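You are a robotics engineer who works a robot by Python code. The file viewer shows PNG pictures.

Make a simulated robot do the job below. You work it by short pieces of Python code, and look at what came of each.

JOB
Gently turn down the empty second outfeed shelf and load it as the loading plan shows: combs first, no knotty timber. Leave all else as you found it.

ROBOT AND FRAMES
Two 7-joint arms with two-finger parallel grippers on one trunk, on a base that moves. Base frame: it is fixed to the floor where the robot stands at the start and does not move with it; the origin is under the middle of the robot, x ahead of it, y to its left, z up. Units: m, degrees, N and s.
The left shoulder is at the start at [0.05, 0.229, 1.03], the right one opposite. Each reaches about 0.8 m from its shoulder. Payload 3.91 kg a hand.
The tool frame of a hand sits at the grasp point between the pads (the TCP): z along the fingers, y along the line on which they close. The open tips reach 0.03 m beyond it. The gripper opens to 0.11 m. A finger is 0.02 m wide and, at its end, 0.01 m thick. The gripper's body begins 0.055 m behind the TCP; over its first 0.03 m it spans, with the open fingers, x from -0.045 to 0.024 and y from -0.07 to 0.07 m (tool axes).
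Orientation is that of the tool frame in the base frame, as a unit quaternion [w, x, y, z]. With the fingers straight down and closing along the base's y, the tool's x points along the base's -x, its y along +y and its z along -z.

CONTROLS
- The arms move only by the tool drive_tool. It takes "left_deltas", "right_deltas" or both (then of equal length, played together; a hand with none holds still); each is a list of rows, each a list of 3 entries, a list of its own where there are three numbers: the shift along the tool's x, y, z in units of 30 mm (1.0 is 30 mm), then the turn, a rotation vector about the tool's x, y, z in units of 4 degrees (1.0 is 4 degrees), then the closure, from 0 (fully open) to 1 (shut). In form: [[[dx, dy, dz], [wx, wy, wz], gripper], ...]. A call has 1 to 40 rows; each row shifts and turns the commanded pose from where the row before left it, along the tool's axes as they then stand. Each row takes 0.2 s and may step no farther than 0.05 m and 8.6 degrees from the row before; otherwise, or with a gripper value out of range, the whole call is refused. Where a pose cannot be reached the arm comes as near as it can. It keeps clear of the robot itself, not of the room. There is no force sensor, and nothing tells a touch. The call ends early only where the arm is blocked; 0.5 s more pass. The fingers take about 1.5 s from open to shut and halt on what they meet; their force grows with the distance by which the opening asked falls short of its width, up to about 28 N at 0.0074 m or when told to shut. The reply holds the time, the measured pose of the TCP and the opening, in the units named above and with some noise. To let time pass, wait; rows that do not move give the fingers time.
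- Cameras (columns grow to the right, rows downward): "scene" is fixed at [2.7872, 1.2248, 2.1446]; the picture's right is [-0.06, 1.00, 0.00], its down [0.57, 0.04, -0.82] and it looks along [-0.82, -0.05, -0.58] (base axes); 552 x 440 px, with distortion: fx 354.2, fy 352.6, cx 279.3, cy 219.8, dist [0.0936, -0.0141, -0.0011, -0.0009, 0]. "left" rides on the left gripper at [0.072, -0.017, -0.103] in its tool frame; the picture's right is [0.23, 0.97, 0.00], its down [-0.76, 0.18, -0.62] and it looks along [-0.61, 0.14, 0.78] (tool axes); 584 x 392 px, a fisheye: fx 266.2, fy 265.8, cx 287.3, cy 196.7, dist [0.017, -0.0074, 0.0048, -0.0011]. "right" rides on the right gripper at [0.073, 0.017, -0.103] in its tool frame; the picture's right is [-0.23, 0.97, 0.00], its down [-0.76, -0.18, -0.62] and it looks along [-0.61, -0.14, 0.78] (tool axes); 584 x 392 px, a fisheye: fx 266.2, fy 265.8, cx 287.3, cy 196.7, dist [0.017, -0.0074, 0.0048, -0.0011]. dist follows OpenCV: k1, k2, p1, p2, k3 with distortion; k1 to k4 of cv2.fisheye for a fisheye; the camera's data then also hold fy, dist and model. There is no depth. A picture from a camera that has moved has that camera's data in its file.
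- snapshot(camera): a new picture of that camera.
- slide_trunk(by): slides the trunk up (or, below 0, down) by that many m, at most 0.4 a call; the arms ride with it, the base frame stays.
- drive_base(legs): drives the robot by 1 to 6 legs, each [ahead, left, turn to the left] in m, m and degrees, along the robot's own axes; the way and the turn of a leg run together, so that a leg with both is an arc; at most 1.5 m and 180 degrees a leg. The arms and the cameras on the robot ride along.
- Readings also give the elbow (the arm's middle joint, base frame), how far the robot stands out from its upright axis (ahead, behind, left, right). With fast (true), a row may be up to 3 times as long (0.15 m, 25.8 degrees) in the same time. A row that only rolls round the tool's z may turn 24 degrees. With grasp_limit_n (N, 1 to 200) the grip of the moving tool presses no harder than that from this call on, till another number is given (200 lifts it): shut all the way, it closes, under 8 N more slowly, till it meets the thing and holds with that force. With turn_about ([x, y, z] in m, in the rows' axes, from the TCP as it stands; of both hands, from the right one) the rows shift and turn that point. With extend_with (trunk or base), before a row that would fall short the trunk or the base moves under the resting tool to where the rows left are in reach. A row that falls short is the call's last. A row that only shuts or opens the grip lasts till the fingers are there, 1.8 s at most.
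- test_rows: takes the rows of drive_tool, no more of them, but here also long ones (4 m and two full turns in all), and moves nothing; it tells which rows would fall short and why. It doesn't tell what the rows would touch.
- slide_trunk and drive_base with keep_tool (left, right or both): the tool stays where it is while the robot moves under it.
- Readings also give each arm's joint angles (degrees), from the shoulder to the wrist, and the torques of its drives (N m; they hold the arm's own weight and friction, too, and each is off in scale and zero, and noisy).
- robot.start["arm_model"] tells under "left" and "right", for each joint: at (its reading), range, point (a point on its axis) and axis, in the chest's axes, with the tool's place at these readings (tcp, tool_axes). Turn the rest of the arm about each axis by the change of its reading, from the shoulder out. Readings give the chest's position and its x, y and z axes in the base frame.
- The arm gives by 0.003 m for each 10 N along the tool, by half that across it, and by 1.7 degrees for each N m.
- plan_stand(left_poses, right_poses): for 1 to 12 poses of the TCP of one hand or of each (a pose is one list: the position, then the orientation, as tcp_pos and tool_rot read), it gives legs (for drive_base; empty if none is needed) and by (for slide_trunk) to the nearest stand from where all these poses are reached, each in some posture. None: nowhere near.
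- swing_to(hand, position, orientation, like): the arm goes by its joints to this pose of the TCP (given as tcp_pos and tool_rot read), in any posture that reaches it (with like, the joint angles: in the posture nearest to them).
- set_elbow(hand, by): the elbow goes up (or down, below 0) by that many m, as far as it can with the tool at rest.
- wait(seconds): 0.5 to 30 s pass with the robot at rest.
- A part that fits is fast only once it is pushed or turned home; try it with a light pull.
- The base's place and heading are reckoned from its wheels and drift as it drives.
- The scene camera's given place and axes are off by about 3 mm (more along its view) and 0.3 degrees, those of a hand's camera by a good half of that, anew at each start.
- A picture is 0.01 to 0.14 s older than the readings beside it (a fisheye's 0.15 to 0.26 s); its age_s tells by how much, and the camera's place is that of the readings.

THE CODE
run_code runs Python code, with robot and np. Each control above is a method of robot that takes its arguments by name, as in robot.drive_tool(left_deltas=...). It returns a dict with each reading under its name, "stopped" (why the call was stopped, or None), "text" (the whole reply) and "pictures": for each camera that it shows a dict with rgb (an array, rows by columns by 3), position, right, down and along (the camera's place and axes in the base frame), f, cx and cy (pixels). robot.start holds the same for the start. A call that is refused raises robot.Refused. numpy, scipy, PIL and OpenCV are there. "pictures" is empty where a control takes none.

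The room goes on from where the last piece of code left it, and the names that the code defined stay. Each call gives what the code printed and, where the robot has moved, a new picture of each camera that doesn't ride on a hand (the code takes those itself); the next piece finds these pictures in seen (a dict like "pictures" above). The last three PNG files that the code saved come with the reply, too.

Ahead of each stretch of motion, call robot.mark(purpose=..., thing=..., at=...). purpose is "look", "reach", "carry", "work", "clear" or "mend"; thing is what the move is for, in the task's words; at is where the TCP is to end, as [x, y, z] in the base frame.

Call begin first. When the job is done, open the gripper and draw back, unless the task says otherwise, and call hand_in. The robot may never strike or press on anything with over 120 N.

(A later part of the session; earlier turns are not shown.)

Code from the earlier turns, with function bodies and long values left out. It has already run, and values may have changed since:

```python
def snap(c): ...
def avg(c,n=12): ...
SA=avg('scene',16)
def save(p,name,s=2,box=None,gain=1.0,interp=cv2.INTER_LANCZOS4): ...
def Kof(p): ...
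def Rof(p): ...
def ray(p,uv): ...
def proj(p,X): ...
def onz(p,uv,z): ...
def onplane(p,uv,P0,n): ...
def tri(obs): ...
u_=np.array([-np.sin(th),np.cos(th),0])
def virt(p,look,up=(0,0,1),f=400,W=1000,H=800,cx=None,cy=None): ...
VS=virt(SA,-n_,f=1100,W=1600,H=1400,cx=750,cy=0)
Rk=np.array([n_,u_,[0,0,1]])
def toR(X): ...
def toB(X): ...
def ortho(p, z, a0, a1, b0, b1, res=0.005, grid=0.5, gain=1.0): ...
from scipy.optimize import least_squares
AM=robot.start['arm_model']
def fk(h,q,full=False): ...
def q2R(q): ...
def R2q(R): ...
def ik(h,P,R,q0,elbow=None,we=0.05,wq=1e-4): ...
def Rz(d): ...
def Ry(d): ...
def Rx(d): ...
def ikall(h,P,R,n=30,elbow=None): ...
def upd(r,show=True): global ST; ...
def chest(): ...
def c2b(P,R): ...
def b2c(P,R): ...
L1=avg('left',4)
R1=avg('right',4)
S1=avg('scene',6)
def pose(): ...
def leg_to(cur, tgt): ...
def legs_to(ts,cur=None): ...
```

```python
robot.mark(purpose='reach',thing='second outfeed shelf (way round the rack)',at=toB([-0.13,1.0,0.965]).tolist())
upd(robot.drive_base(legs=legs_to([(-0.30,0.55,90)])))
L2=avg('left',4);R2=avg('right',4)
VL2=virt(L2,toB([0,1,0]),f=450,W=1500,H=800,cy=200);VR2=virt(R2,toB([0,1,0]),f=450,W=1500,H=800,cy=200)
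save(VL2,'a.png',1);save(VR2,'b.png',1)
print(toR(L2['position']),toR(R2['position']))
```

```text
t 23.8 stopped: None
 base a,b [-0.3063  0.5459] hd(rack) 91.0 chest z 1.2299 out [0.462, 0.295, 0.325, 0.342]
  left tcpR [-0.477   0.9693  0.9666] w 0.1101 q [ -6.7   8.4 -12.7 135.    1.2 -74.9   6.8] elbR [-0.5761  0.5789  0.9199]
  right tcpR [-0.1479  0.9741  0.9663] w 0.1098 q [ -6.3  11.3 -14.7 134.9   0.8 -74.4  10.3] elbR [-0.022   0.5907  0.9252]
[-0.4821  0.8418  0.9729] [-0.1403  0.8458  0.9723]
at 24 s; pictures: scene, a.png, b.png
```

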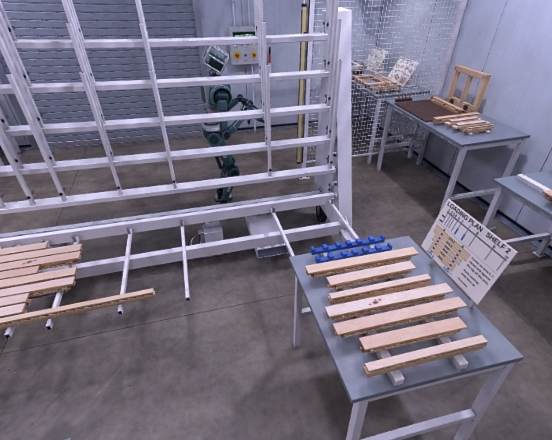

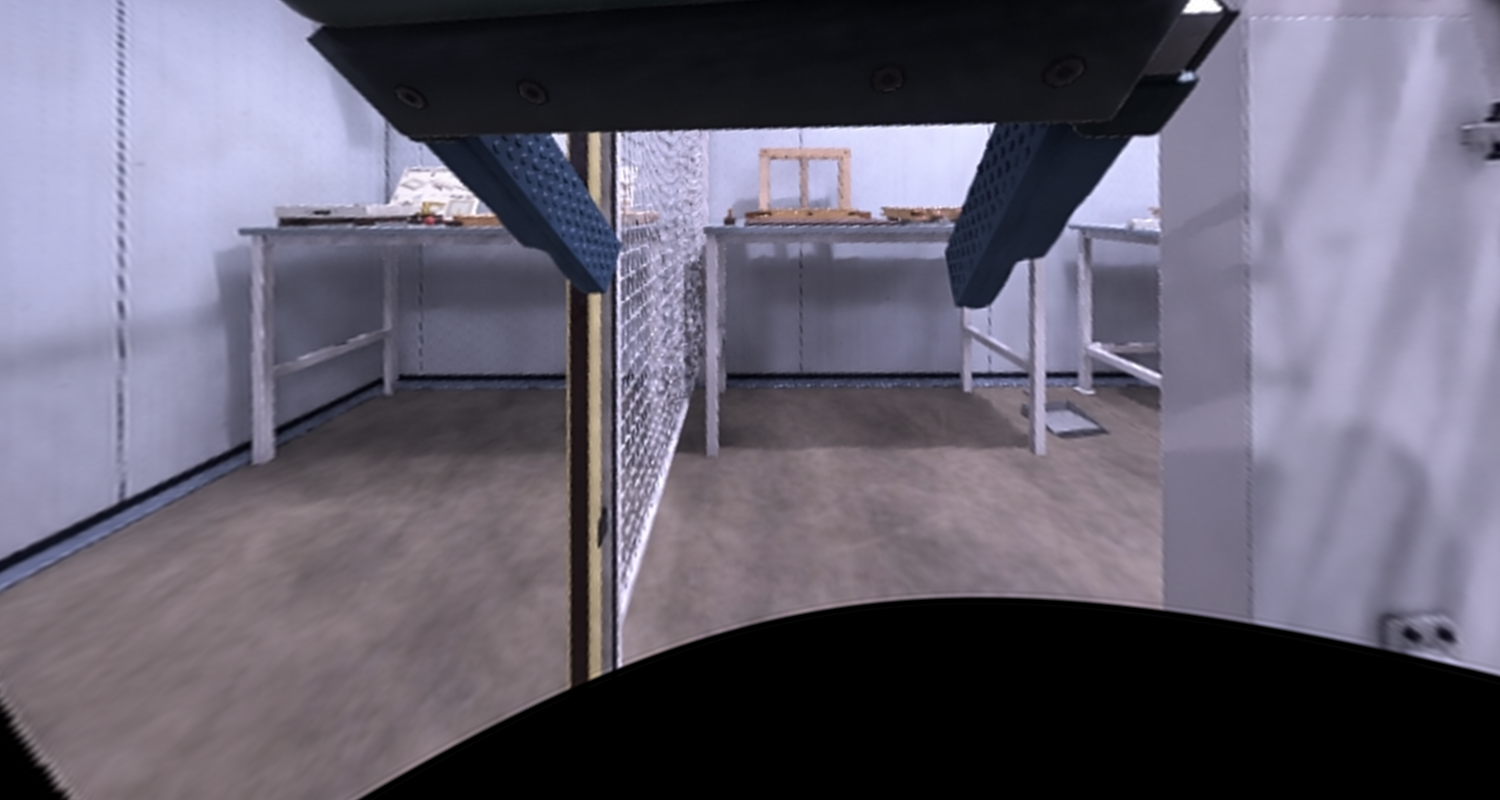

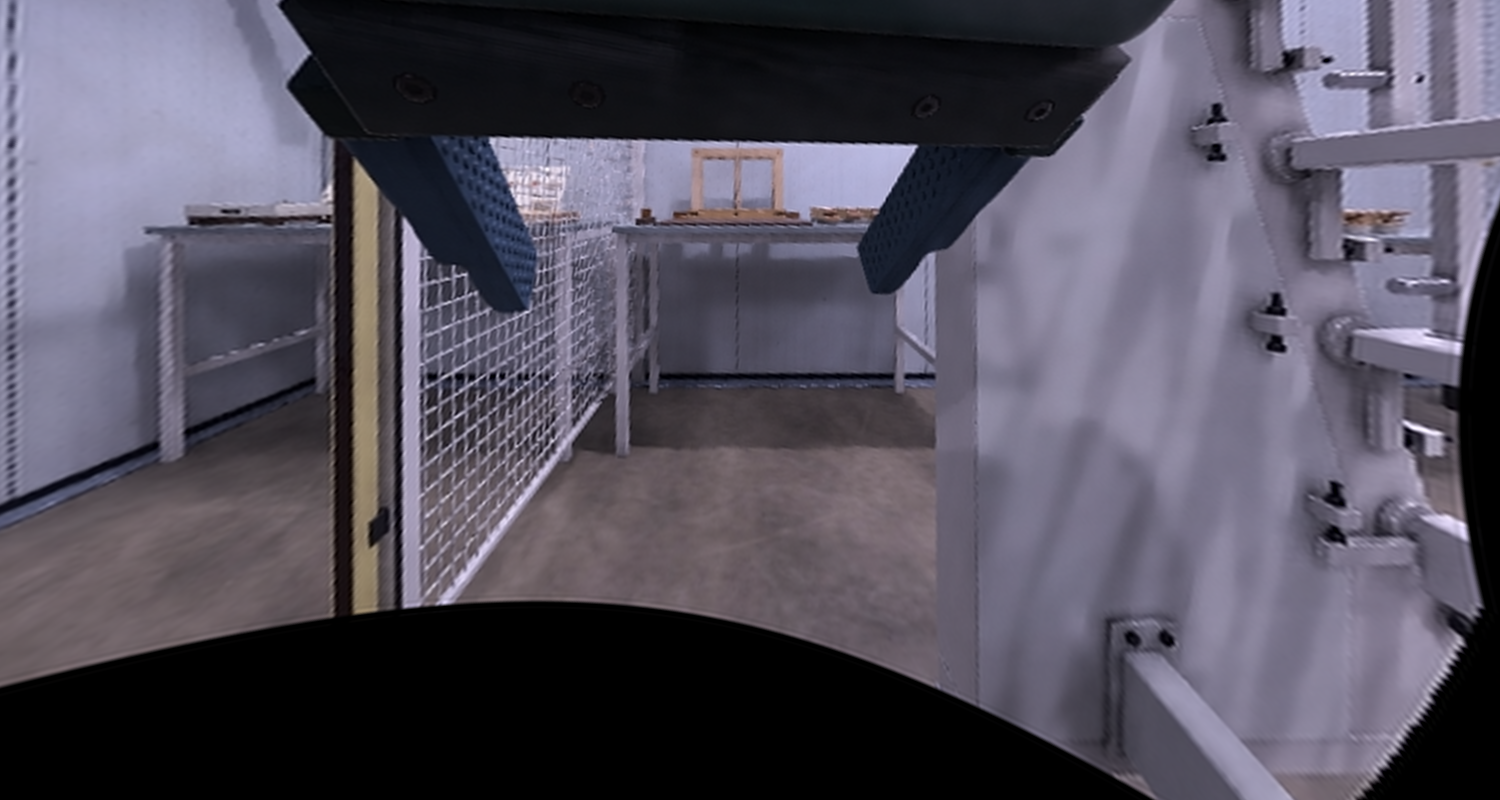

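```python
def rect(a0,a1,b0,b1): return (a0,a1,b0,b1)
OBS={'fence':(-0.78,-0.70,1.54,3.3),'col':(0.14,0.72,1.38,1.53),'rack':(0.30,1.47,-1.5,1.42),'t2':(-0.68,0.45,2.52,3.3),'t3':(1.0,2.9,2.42,3.3),'table':(1.555,2.41,0.73,1.50),'board':(1.72,2.26,1.45,1.64)}
def foot(l=0.325,r=0.342,front=0.462):
    poly=[(front,0.24),(front,-0.24),(0.3,-0.26),(0.12,-r),(-0.06,-r),(-0.295,-0.2),(-0.295,0.2),(-0.06,l),(0.12,l),(0.3,0.26)]
    P=[]
    for i in range(len(poly)):
        p,q=np.array(poly[i]),np.array(poly[(i+1)%len(poly)])
        P+= [p+(q-p)*t for t in np.linspace(0,1,12)]
    return np.array(P)
def sim_legs(cur,L,n=20):
    out=[]
    for l in L:
        for s in np.linspace(0,1,n):
            t=np.radians(l[2])*s;h=np.radians(cur[2])
            V=np.eye(2)*s if abs(l[2])<1e-6 else np.array([[np.sin(t),-(1-np.cos(t))],[1-np.cos(t),np.sin(t)]])/np.radians(l[2])
            d=np.array([[np.cos(h),-np.sin(h)],[np.sin(h),np.cos(h)]])@V@np.array(l[:2])
            p=(cur[0]+d[0],cur[1]+d[1],cur[2]+l[2]*s);out.append(p)
        cur=p
    return out
def clear(path,F=None,obs=None):
    F=foot() if F is None else F;res={}
    for k,o in (obs or OBS).items():
        m=9
        for p in path:
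            h=np.radians(p[2]);X=F@np.array([[np.cos(h),np.sin(h)],[-np.sin(h),np.cos(h)]])+p[:2]
            da=np.maximum(o[0]-X[:,0],X[:,0]-o[1]);db=np.maximum(o[2]-X[:,1],X[:,1]-o[3])
            d=np.where((da>0)&(db>0),np.hypot(da,db),np.maximum(da,db));m=min(m,d.min())
        res[k]=round(float(m),3)
    return res
for ts in ([(-0.288,1.55,90),(0.18,2.02,0)],[(-0.288,1.6,90),(0.13,2.02,0)],[(-0.288,1.65,90),(0.10,2.02,0)],[(-0.288,1.70,90),(0.05,2.02,0)]):
    L=legs_to(ts);print(np.round(L,3).tolist(),clear(sim_legs(pose(),L)))
```

```text
[[1.0, -0.026, -0.997], [0.737, 0.002, -90.0]] {'fence': 0.084, 'col': 0.086, 'rack': 0.248, 't2': 0.123, 't3': 0.392, 'table': 0.955, 'board': 1.087}
[[1.05, -0.026, -0.997], [0.658, 0.002, -90.0]] {'fence': 0.083, 'col': 0.087, 'rack': 0.249, 't2': 0.115, 't3': 0.438, 'table': 1.003, 'board': 1.137}
[[1.1, -0.026, -0.997], [0.595, -0.014, -90.0]] {'fence': 0.081, 'col': 0.087, 'rack': 0.25, 't2': 0.101, 't3': 0.466, 'table': 1.032, 'board': 1.166}
[[1.15, -0.027, -0.997], [0.517, -0.014, -90.0]] {'fence': 0.081, 'col': 0.089, 'rack': 0.251, 't2': 0.091, 't3': 0.514, 'table': 1.08, 'board': 1.216}
at 24 s; pictures: none, as the robot has not moved
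```

```python
robot.mark(purpose='reach',thing='second outfeed shelf (way round the rack)',at=toB([0.6,1.86,0.965]).tolist())
upd(robot.drive_base(legs=legs_to([(-0.288,1.55,90),(0.18,2.02,0)])))
L3=avg('left',4);R3=avg('right',4);S3=avg('scene',4)
VL3=virt(L3,toB([1,0,0]),f=450,W=1500,H=800,cy=200);VR3=virt(R3,toB([1,0,0]),f=450,W=1500,H=800,cy=200)
save(VL3,'a.png',1);save(VR3,'b.png',1)
print(toR(L3['position']),toR(R3['position']))
```

```text
t 32.9 stopped: None
 base a,b [0.1737 2.0105] hd(rack) -1.8 chest z 1.2292 out [0.462, 0.295, 0.325, 0.342]
  left tcpR [0.6013 2.1627 0.9672] w 0.1101 q [ -6.7   8.4 -12.7 135.    1.2 -74.9   6.8] elbR [0.2185 2.2794 0.9204]
  right tcpR [0.5919 1.833  0.965 ] w 0.1098 q [ -6.3  11.3 -14.7 134.9   0.8 -74.3  10.3] elbR [0.2024 1.7253 0.9244]
[0.4749 2.1722 0.9729] [0.4654 1.8305 0.9724]
at 33 s; pictures: scene, a.png, b.png
```

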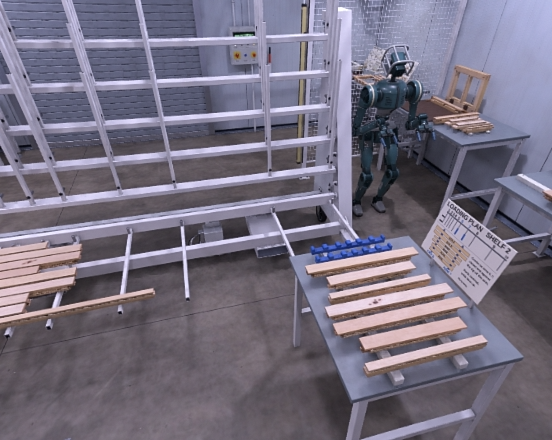

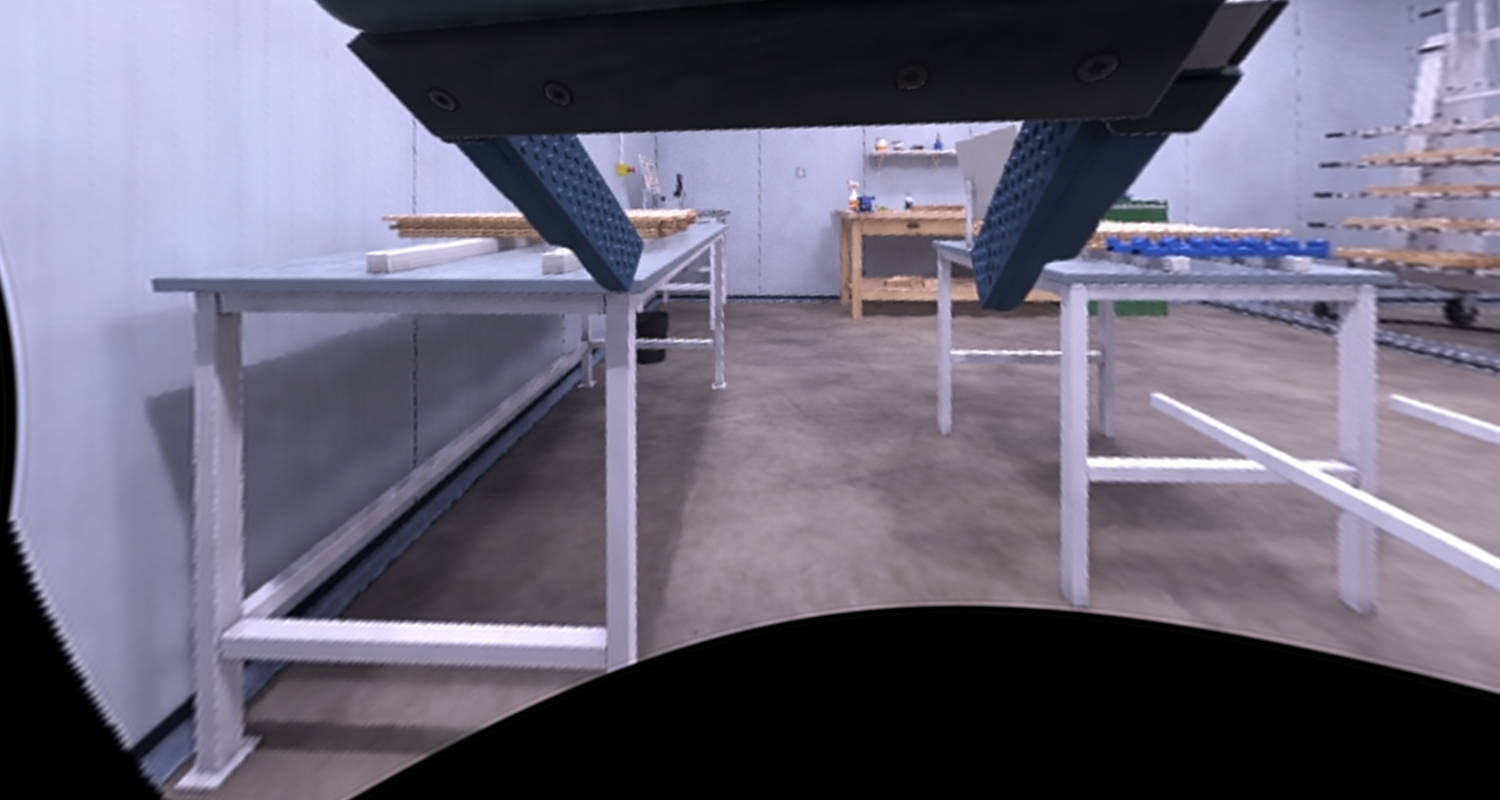

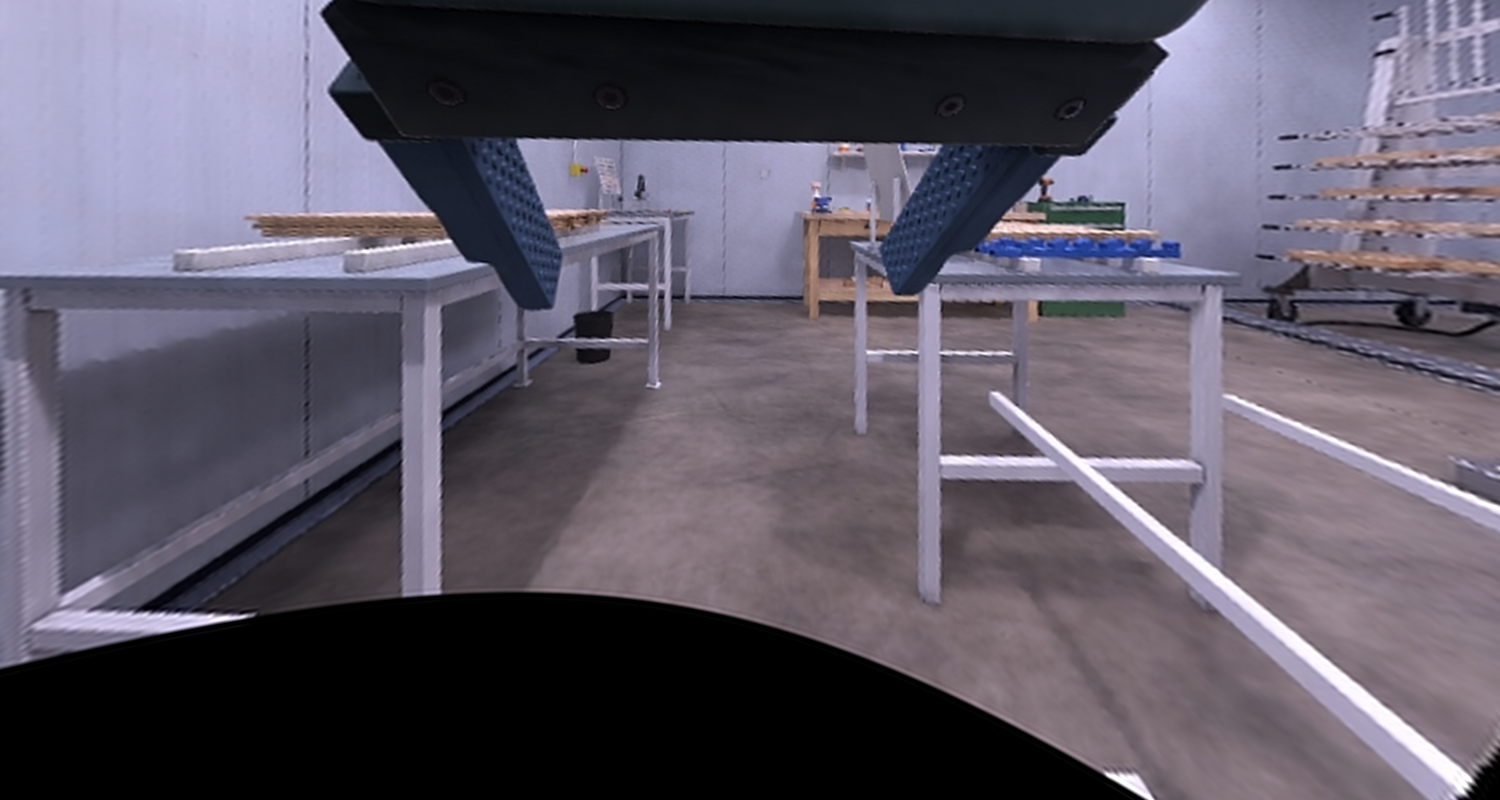

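```python
def T2(pa,ua,pb,ub):
    X,e=tri([(pa,np.array(ua,float)),(pb,np.array(ub,float))]);return toR(X),e
for nm,ul,ur in[('arm10 tip',(1157,398),(996,397)),('arm9 tip',(1395,401),(1226,400)),('table c',(1395,275),(1240,273)),('table far c',(933,241),(851,242)),('board',(957,143),(865,143)),('t3 leg',(621,300),(421,300)),('t3 far foot',(719,386),(654,386)),('leg',(1074,290),(929,290))]:
    print(nm,T2(VL3,ul,VR3,ur))
for nm,ul,ur in[('col',(1162,400),(936,400)),('plate',(1412,636),(1132,638))]:
    print(nm,T2(VL2,ul,VR2,ur))
print('pivot2',toR(onplane(VR2,(1340,343),toB([0,1.385,0]),u_)),'pivot3',toR(onplane(VR2,(1282,158),toB([0,1.385,0]),u_)),'pivot1',toR(onplane(VR2,(1398,518),toB([0,1.385,0]),u_)))
save(S3,'a.png',6,(290,0,460,250))
save(virt(R2,toB([0.75,0.55,-0.1]),f=800,W=1100,H=1100),'b.png',1)
```

```text
arm10 tip (array([1.4429, 1.2963, 0.5457]), [array([0.2, 0.6]), array([-0.1, -0.6])])
arm9 tip (array([1.4087, 0.8332, 0.5545]), [array([0.3, 0.6]), array([-0.2, -0.6])])
table c (array([1.4986, 0.7052, 0.8035]), [array([-0.1, -0.5]), array([0.1, 0.5])])
table far c (array([2.3609, 1.4051, 0.7983]), [array([0. , 0.7]), array([-0. , -0.7])])
board (array([2.1584, 1.3978, 1.1865]), [array([ 0. , -0.1]), array([-0. ,  0.1])])
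t3 leg (array([1.2288, 2.3884, 0.8041]), [array([-0. ,  0.8]), array([ 0.1, -0.8])])
t3 far foot (array([ 2.8283,  2.3344, -0.0021]), [array([-0. ,  0.4]), array([ 0. , -0.4])])
leg (array([1.5466, 1.4005, 0.7574]), [array([0.1, 0.5]), array([-0. , -0.5])])
col (array([0.1384, 1.5198, 0.6722]), [array([-0.1, -0.4]), array([0.1, 0.4])])
plate (array([0.3189, 1.3866, 0.4455]), [array([-0.3, -0.4]), array([0.2, 0.4])])
pivot2 [0.5666 1.385  0.801 ] pivot3 [0.4971 1.385  1.0226] pivot1 [0.6361 1.385  0.5913]
at 33 s; pictures: a.png, b.png
```

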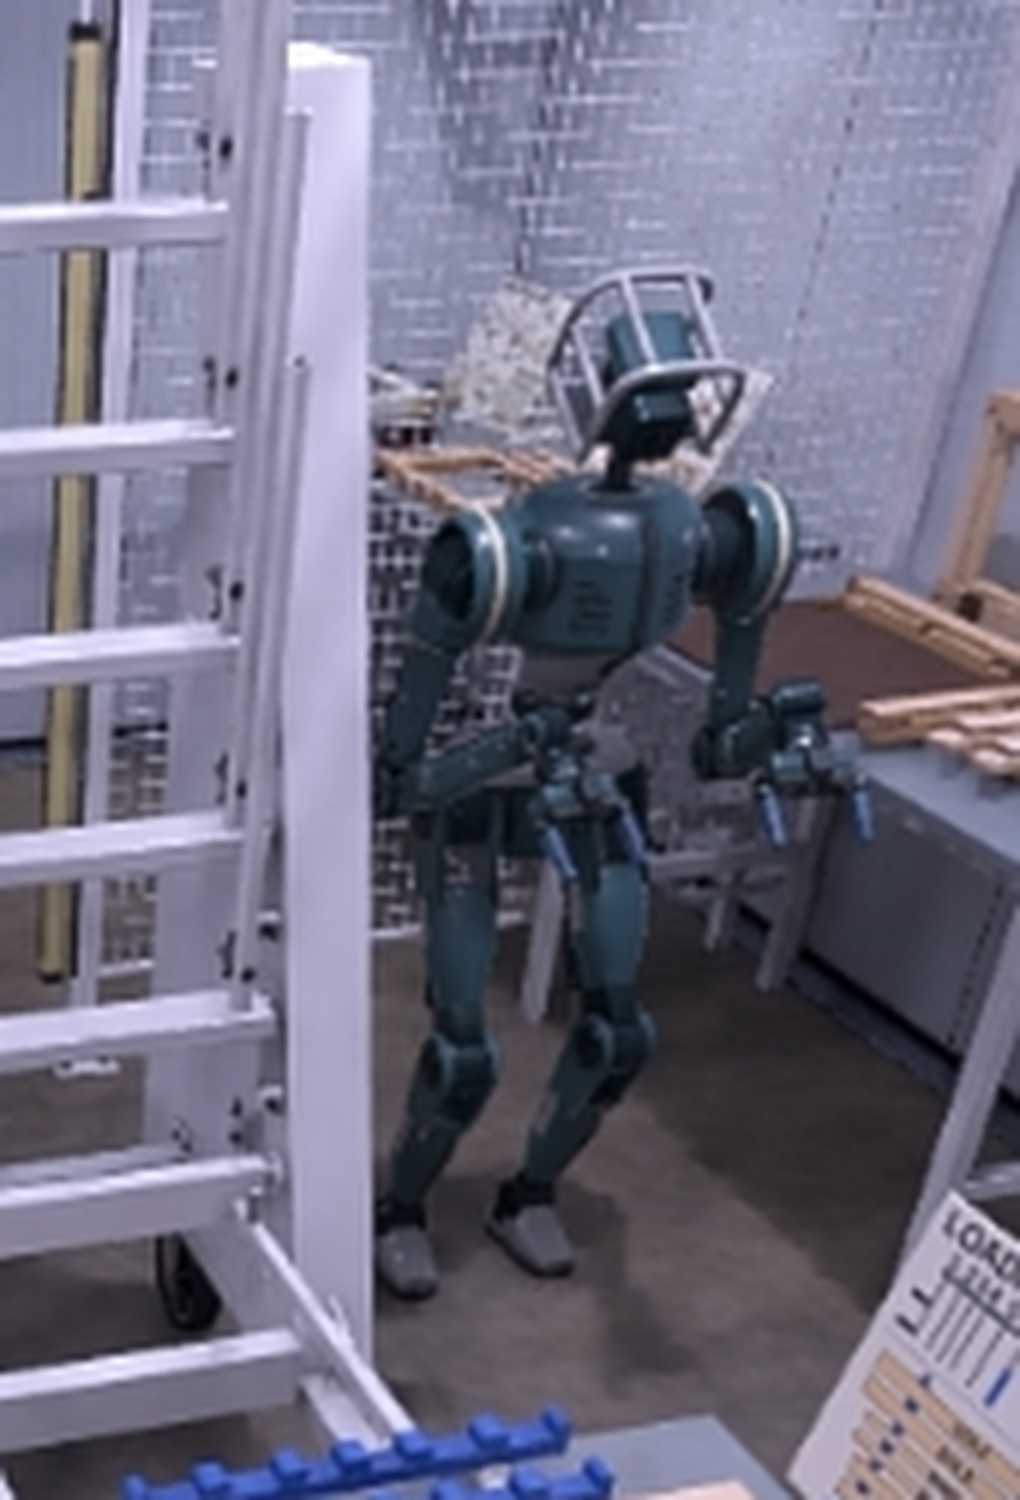

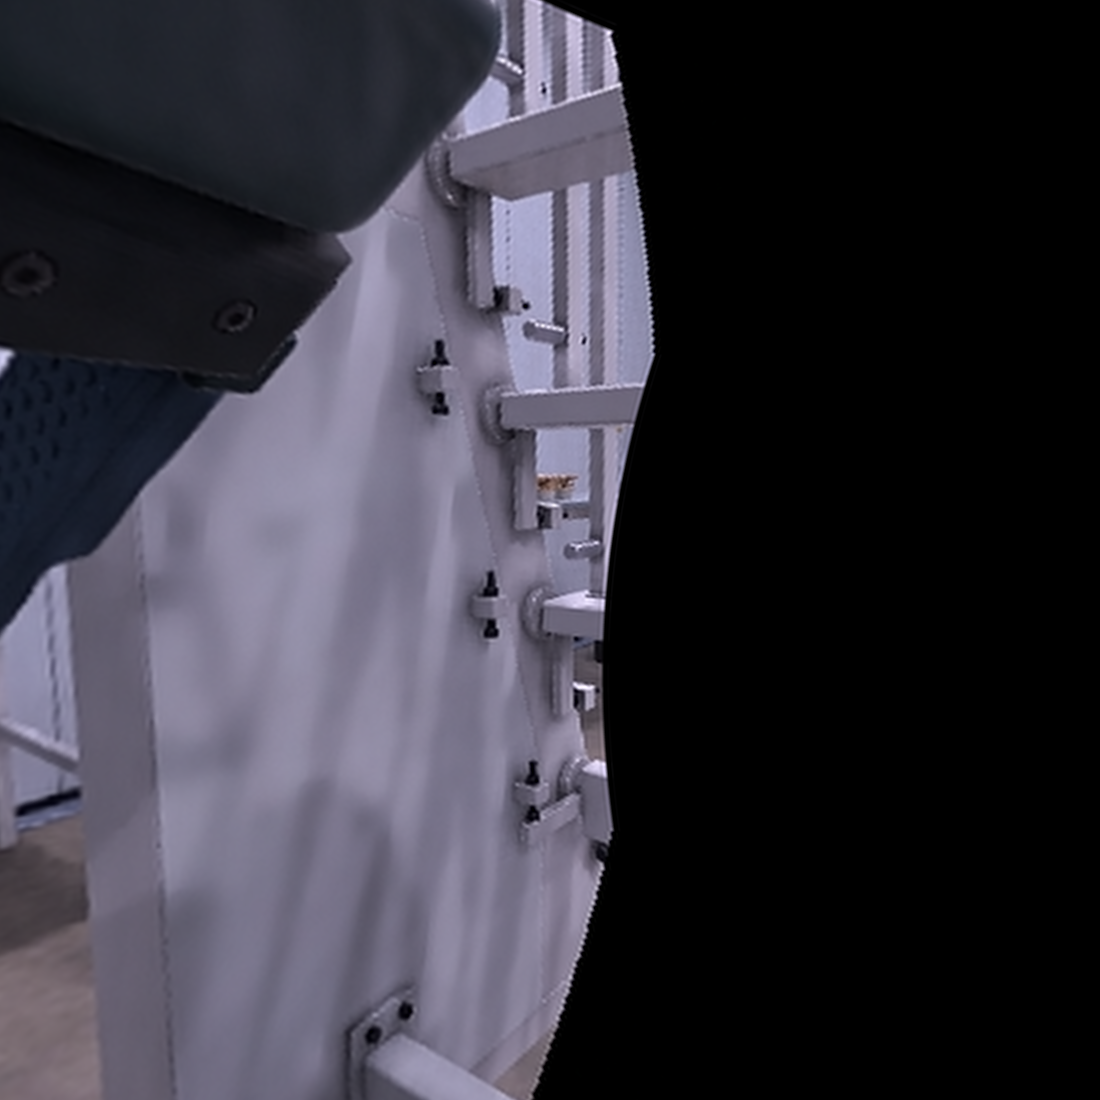

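```python
# world (W) = rack frame as seen by the scene camera; COR maps odometry rack coords -> W
COR=np.zeros(3)
def corM(c=None):
    c=COR if c is None else c
    return Rz(c[2])@Rk,np.array([c[0],c[1],0.])
def B2W(X,c=None):
    M,t=corM(c);return np.array(X,float)@M.T+t
def W2B(X,c=None):
    M,t=corM(c);return (np.array(X,float)-t)@M
def camW(p,c=None):
    q=dict(p);M,t=corM(c)
    q['position']=M@p['position']+t
    for k in('right','down','along'): q[k]=M@p[k]
    return q
def poseW(c=None):
    ch,C=chest();M,t=corM(c);p=M@ch+t;x=M@C[:,0];return float(p[0]),float(p[1]),float(np.degrees(np.arctan2(x[1],x[0])))
SW=camW(SA,np.zeros(3));VSW=camW(VS,np.zeros(3))
TC=onz(SW,[(289.5,257),(408.8,235.8),(523,357),(352,400.5)],0.80);print(TC)
obs=[(VL3,(1157,398),(1.483,1.327,0.548)),(VR3,(996,397),(1.483,1.327,0.548)),(VL3,(1395,401),(1.483,0.837,0.548)),(VR3,(1226,400),(1.483,0.837,0.548)),(VL3,(1395,275),TC[0]),(VR3,(1240,273),TC[0]),(VL3,(933,241),TC[2]),(VR3,(851,242),TC[2])]
def fitcor(obs,c0):
    f=lambda c:np.concatenate([proj(camW(p,c),X)-np.array(uv) for p,uv,X in obs])
    s=least_squares(f,c0,x_scale=[0.01,0.01,0.5]);return s.x,np.round(s.fun.reshape(-1,2),1)
COR,e=fitcor(obs,COR);print(COR,e,poseW(),pose())
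print('t3',B2W(toB([[1.2288,2.3884,0.8],[2.8283,2.3344,0]])))
PV=np.array([0.585,1.327,0.812])
def shelf_pose(ang,r=0.74,tilt=18,off=0.058,pv=None):
    # ang: arm angle from vertical toward +a
    pv=PV if pv is None else pv
    t=np.radians(ang);er=np.array([np.sin(t),0,np.cos(t)]);et=np.array([np.cos(t),0,-np.sin(t)]);eb=np.array([0,1.,0])
    P=pv+r*er+off*et;k=np.radians(tilt)
    z=-eb*np.cos(k)+er*np.sin(k);x=-er*np.cos(k)-eb*np.sin(k);y=np.cross(z,x)
    return P,np.array([x,y,z]).T
def w2c(P,R,st,cz):
    C=Rz(st[2]);return C.T@(np.array(P)-[st[0],st[1],cz]),C.T@R
lo,hi=np.array(AM['right']['range']).T
for st in[(1.0,1.92,-20),(1.0,1.92,-35),(1.05,1.9,-50),(1.1,1.88,-50),(1.15,1.85,-65),(1.2,1.8,-90)]:
    q=np.array([50,50,0,90,0,0,0.]);res=[]
    for ang in range(0,91,15):
        P,R=w2c(*shelf_pose(ang),st,1.21)
        q,e,a,pts=ik('right',P,R,q,elbow=np.array([0.1,-0.42,-0.25]),we=0.01)
        res.append((ang,np.round(q).tolist(),round(e,3),np.round(Rz(st[2])@pts[3]+[st[0],st[1],1.21],2).tolist()))
    print(st);[print('  ',x) for x in res]
```

```text
[[1.5613 0.7323 0.8   ]
 [1.556  1.4939 0.8   ]
 [2.3985 1.4892 0.8   ]
 [2.4035 0.7319 0.8   ]]
[ 0.0884 -0.0267  2.4575] [[-1.6 -2.2]
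 [-0.5 -3.3]
 [-0.1 -0.9]
 [ 3.1 -2.1]
 [ 0.9  0.6]
 [ 1.9  1.7]
 [-3.6 -0. ]
 [-3.1 -1.3]] (0.1775291132174061, 1.9897053215609315, 0.772680475633101) (np.float64(0.17554489318745742), np.float64(2.0106835878565787), np.float64(-1.684839967206191))
t3 [[1.2136 2.4122 0.8   ]
 [2.814  2.4269 0.    ]]
(1.0, 1.92, -20)
   (0, [92.0, 109.0, 24.0, 88.0, 43.0, -87.0, -22.0], np.float64(0.0), [0.77, 1.45, 1.22])
   (15, [132.0, 108.0, -35.0, 120.0, 39.0, -89.0, -8.0], np.float64(0.0), [0.8, 1.43, 1.16])
   (30, [165.0, 112.0, -96.0, 141.0, 18.0, -93.0, -2.0], np.float64(0.0), [0.85, 1.42, 1.12])
   (45, [169.0, 113.0, -146.0, 143.0, -14.0, -94.0, 11.0], np.float64(0.0), [0.87, 1.42, 1.1])
   (60, [91.0, 76.0, -114.0, 125.0, -17.0, -107.0, 46.0], np.float64(0.0), [0.95, 1.38, 1.2])
   (75, [38.0, 55.0, -73.0, 96.0, -35.0, -97.0, 37.0], np.float64(0.0), [1.0, 1.42, 1.06])
   (90, [28.0, 29.0, -67.0, 48.0, -47.0, -78.0, 44.0], np.float64(0.0), [1.05, 1.52, 0.97])
(1.0, 1.92, -35)
   (0, [71.0, 85.0, 43.0, 97.0, 35.0, -89.0, -18.0], np.float64(0.0), [0.75, 1.44, 1.22])
   (15, [52.0, 72.0, 40.0, 123.0, 26.0, -94.0, -10.0], np.float64(0.0), [0.8, 1.42, 1.17])
   (30, [47.0, 54.0, 15.0, 136.0, 1.0, -94.0, -10.0], np.float64(0.0), [0.88, 1.41, 1.1])
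   (45, [34.0, 38.0, -8.0, 133.0, -28.0, -85.0, -9.0], np.float64(0.0), [0.93, 1.46, 1.02])
   (60, [26.0, 32.0, -27.0, 113.0, -49.0, -76.0, 2.0], np.float64(0.0), [0.93, 1.5, 0.98])
   (75, [27.0, 25.0, -43.0, 82.0, -60.0, -71.0, 18.0], np.float64(0.0), [0.96, 1.53, 0.96])
   (90, [38.0, 1.0, -56.0, 13.0, -73.0, -63.0, 51.0], np.float64(0.0), [1.08, 1.6, 0.97])
(1.05, 1.9, -50)
   (0, [61.0, 79.0, 41.0, 96.0, 44.0, -80.0, -9.0], np.float64(0.0), [0.7, 1.48, 1.2])
   (15, [58.0, 68.0, 24.0, 122.0, 31.0, -86.0, 0.0], np.float64(0.0), [0.75, 1.45, 1.17])
   (30, [57.0, 49.0, -2.0, 135.0, 4.0, -92.0, -3.0], np.float64(0.0), [0.85, 1.43, 1.11])
   (45, [43.0, 32.0, -24.0, 131.0, -27.0, -84.0, -6.0], np.float64(0.0), [0.91, 1.46, 1.03])
   (60, [34.0, 24.0, -41.0, 111.0, -48.0, -74.0, 3.0], np.float64(0.0), [0.93, 1.51, 0.98])
   (75, [31.0, 16.0, -54.0, 80.0, -62.0, -68.0, 18.0], np.float64(0.0), [0.96, 1.54, 0.96])
   (90, [39.0, -10.0, -67.0, 8.0, -76.0, -60.0, 54.0], np.float64(0.003), [1.09, 1.61, 0.98])
(1.1, 1.88, -50)
   (0, [65.0, 82.0, 43.0, 89.0, 47.0, -83.0, -16.0], np.float64(0.0), [0.74, 1.47, 1.21])
   (15, [51.0, 70.0, 39.0, 120.0, 38.0, -88.0, -6.0], np.float64(0.0), [0.78, 1.44, 1.16])
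   (30, [50.0, 54.0, 12.0, 140.0, 14.0, -93.0, -5.0], np.float64(0.0), [0.86, 1.42, 1.11])
   (45, [37.0, 36.0, -16.0, 141.0, -22.0, -86.0, -9.0], np.float64(0.0), [0.93, 1.45, 1.02])
   (60, [26.0, 29.0, -37.0, 123.0, -48.0, -76.0, 1.0], np.float64(0.0), [0.94, 1.5, 0.97])
   (75, [24.0, 23.0, -52.0, 93.0, -62.0, -71.0, 16.0], np.float64(0.0), [0.96, 1.53, 0.95])
   (90, [28.0, 8.0, -64.0, 43.0, -73.0, -67.0, 39.0], np.float64(0.0), [1.04, 1.56, 0.94])
(1.15, 1.85, -65)
   (0, [64.0, 78.0, 30.0, 86.0, 57.0, -71.0, -11.0], np.float64(0.0), [0.71, 1.53, 1.2])
   (15, [58.0, 66.0, 23.0, 118.0, 43.0, -79.0, 1.0], np.float64(0.0), [0.75, 1.49, 1.16])
   (30, [58.0, 49.0, -1.0, 138.0, 17.0, -88.0, 1.0], np.float64(0.0), [0.83, 1.44, 1.12])
   (45, [44.0, 30.0, -28.0, 139.0, -19.0, -84.0, -6.0], np.float64(0.0), [0.92, 1.46, 1.03])
   (60, [30.0, 22.0, -48.0, 122.0, -47.0, -72.0, -0.0], np.float64(0.0), [0.94, 1.52, 0.96])
   (75, [26.0, 16.0, -61.0, 92.0, -64.0, -66.0, 15.0], np.float64(0.0), [0.96, 1.55, 0.94])
   (90, [27.0, 1.0, -71.0, 43.0, -78.0, -63.0, 39.0], np.float64(0.0), [1.04, 1.58, 0.94])
(1.2, 1.8, -90)
   (0, [83.0, 60.0, -3.0, 79.0, 65.0, -57.0, -10.0], np.float64(0.0), [0.7, 1.59, 1.21])
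   (15, [73.0, 52.0, -6.0, 111.0, 45.0, -64.0, 6.0], np.float64(0.0), [0.73, 1.56, 1.17])
   (30, [68.0, 35.0, -22.0, 130.0, 18.0, -76.0, 7.0], np.float64(0.0), [0.8, 1.5, 1.13])
   (45, [51.0, 15.0, -43.0, 133.0, -15.0, -76.0, -3.0], np.float64(0.0), [0.9, 1.5, 1.03])
   (60, [34.0, 8.0, -62.0, 117.0, -44.0, -63.0, -2.0], np.float64(0.0), [0.95, 1.57, 0.96])
   (75, [26.0, 3.0, -73.0, 88.0, -68.0, -55.0, 14.0], np.float64(0.0), [0.97, 1.61, 0.93])
   (90, [26.0, -13.0, -83.0, 34.0, -90.0, -55.0, 45.0], np.float64(0.0), [1.06, 1.62, 0.94])
at 33 s; pictures: none, as the robot has not moved
```

```python
OBS['t3']=(1.15,2.9,2.38,3.3);OBS['board']=(1.72,2.26,1.42,1.55)
OBS2={k:v for k,v in OBS.items() if k!='rack'}
L=legs_to([(0.75,1.99,-8),(1.12,1.87,-55)],poseW());print(L,clear(sim_legs(poseW(),L),obs=OBS2))
robot.mark(purpose='reach',thing='second outfeed shelf',at=W2B([1.23,1.43,0.965]).tolist())
upd(robot.drive_base(legs=L));print(poseW())
L4=avg('left',4);R4=avg('right',4);S4=avg('scene',4)
VL4=virt(camW(L4),[0,-1,-0.3],f=450,W=1500,H=900);VR4=virt(camW(R4),[0,-1,-0.3],f=450,W=1500,H=900)
save(VL4,'a.png',1);save(VR4,'b.png',1)
```

```text
[[0.571872531733171, 0.03641160477272378, -8.77268047563311], [0.38899167115813194, 0.09361025845461954, -47.0]] {'fence': 0.58, 'col': 0.114, 't2': 0.191, 't3': 0.127, 'table': 0.091, 'board': 0.159}
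t 38.6 stopped: None
 base a,b [1.1179 1.8495] hd(rack) -58.4 chest z 1.2304 out [0.462, 0.295, 0.325, 0.342]
  left tcpR [1.4803 1.5754 0.9679] w 0.1101 q [ -6.7   8.4 -12.7 135.    1.2 -74.9   6.8] elbR [1.3673 1.9584 0.9209]
  right tcpR [1.1988 1.4026 0.9644] w 0.1098 q [ -6.3  11.3 -14.7 134.9   0.8 -74.3  10.3] elbR [0.8955 1.6697 0.9232]
(1.126944031493267, 1.8684642684673507, -56.03416035849307)
at 39 s; pictures: scene, a.png, b.png
```

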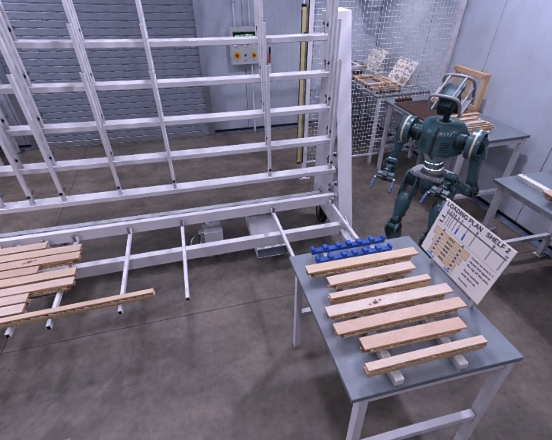

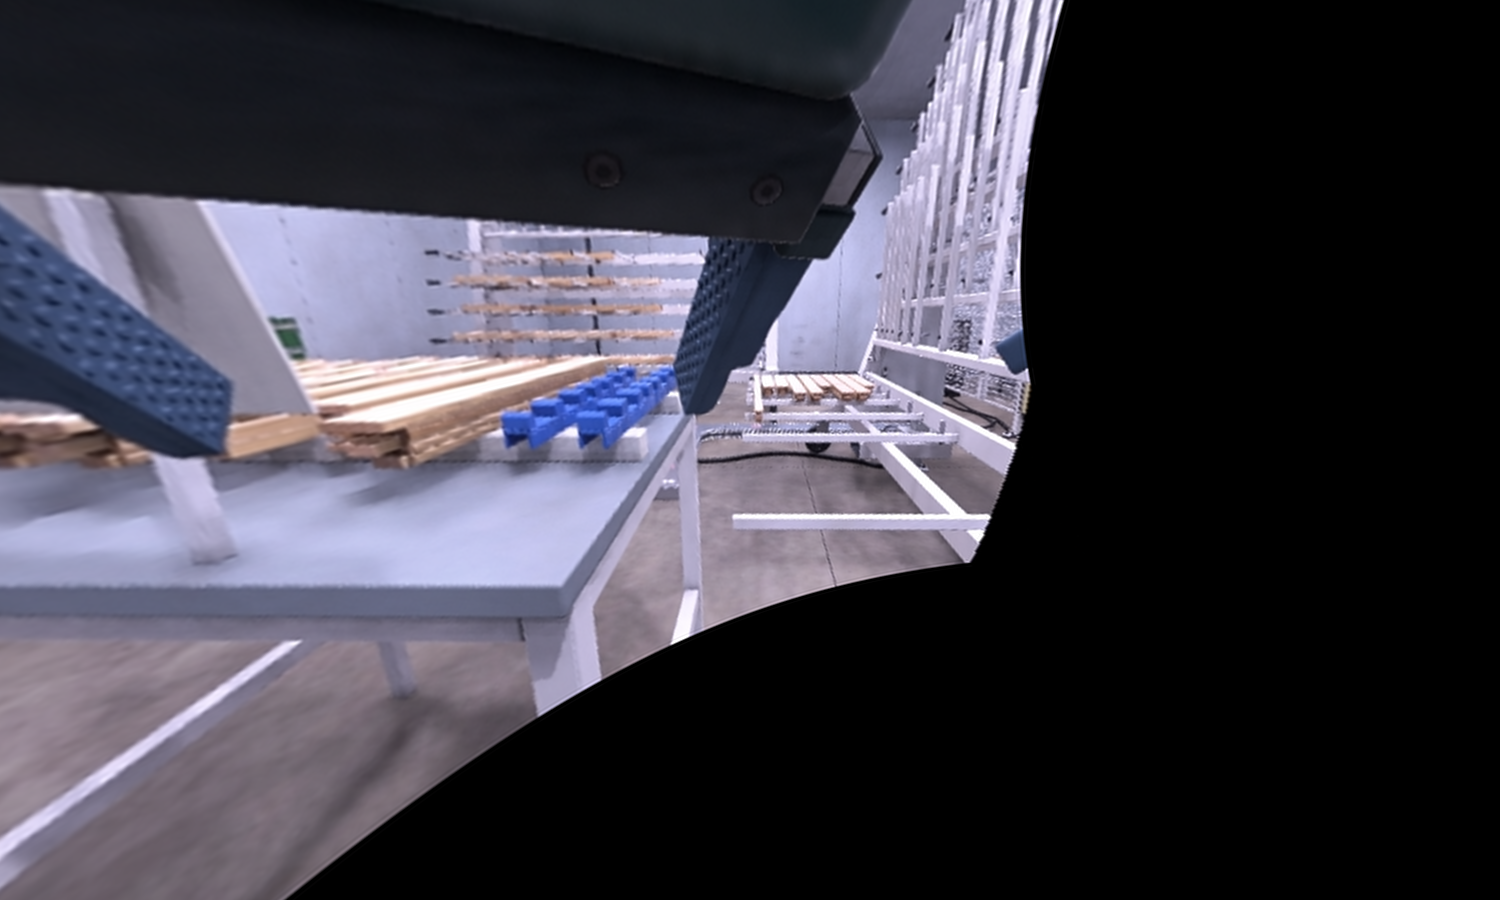

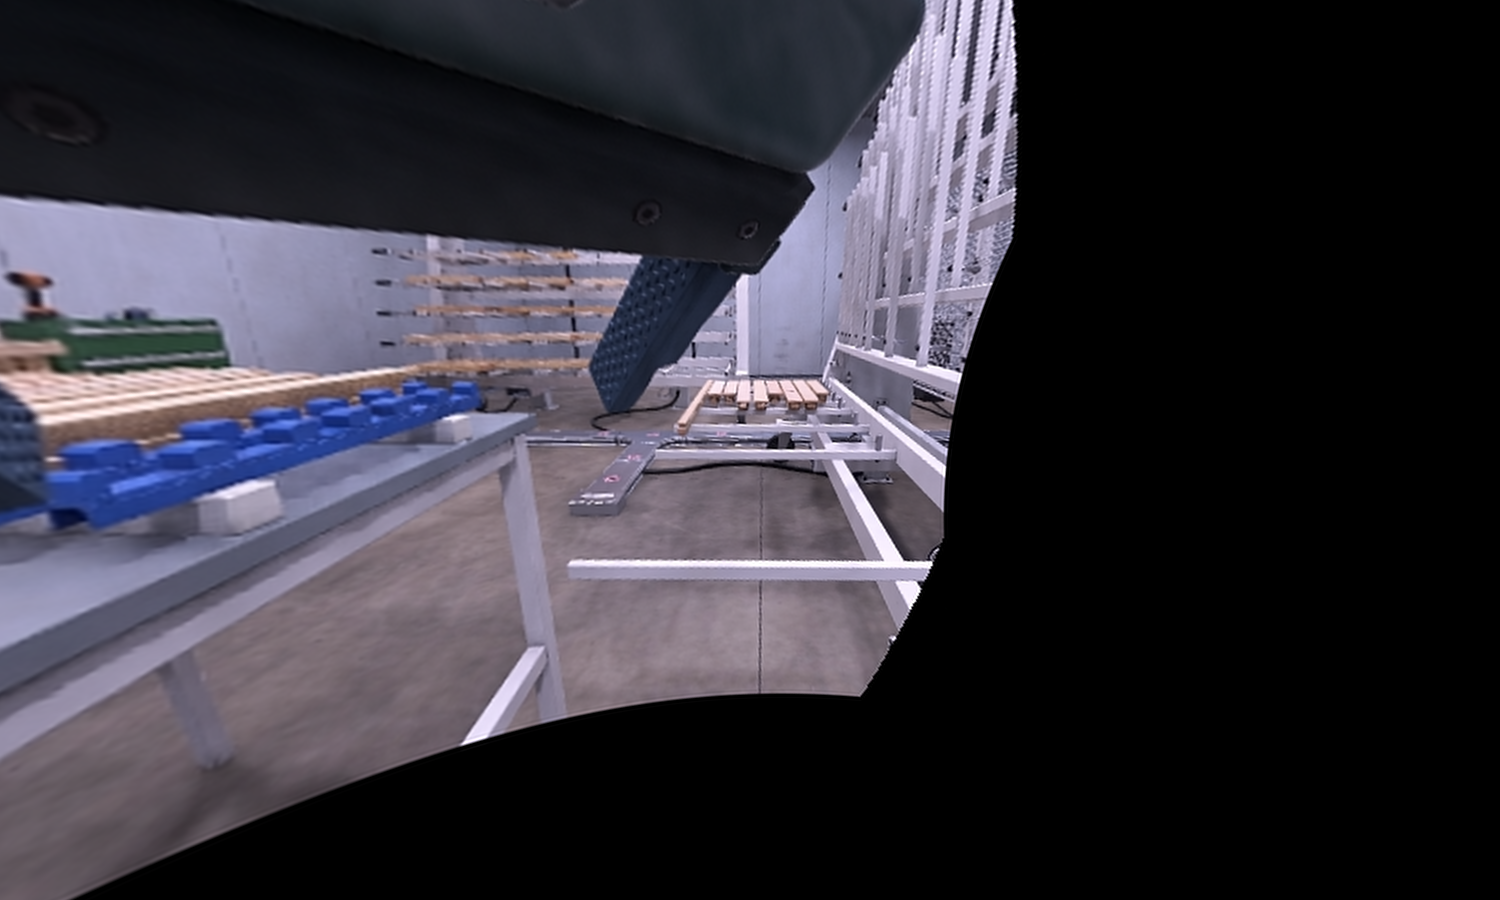

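```python
def unv(V,p,uv):
    # pixel in a virtual view -> pixel in raw picture (same frame)
    return proj(p,V['position']+ray(V,uv))
C4=COR.copy()
def o4(side,uv,X):
    V,p=(VL4,L4) if side=='l' else (VR4,R4)
    return (p,unv(V,camW(p,C4),uv),X)
print('arm9 tip',tri([(VL4,np.array((734,521.))),(VR4,np.array((569,569.)))]))
print('rail end',onz(VR4,[(570,514),(618,514),(630,445),(660,445)],0))
obs=[o4('l',(561,587),TC[1]),o4('r',(535,416),TC[0]),o4('l',(734,521),(1.483,0.837,0.548)),o4('r',(569,569),(1.483,0.837,0.548)),o4('l',(743,437),(1.483,0.128,0.548))]
print(fitcor(obs,COR),COR)
save(virt(camW(R4),[-0.25,-1,0.15],f=1000,W=900,H=1300),'b.png',1)
save(virt(camW(L4),[-0.4,-1,0.15],f=1000,W=900,H=1300),'a.png',1)
```

```text
arm9 tip (array([1.4696, 0.828 , 0.5436]), [array([0.1, 0.4]), array([-0.1, -0.6])])
rail end [[ 2.0679 -0.5756  0.    ]
 [ 1.8231 -0.5756 -0.    ]
 [ 2.0867 -1.8473  0.    ]
 [ 1.8525 -1.8473  0.    ]]
(array([ 0.1137, -0.0252,  3.5204]), array([[ 1.3, -2.5],
       [-0.2,  2.5],
       [-0.2,  3.1],
       [-0.8,  4.2],
       [-0.6,  1.5]])) [ 0.0884 -0.0267  2.4575]
at 39 s; pictures: b.png, a.png
```

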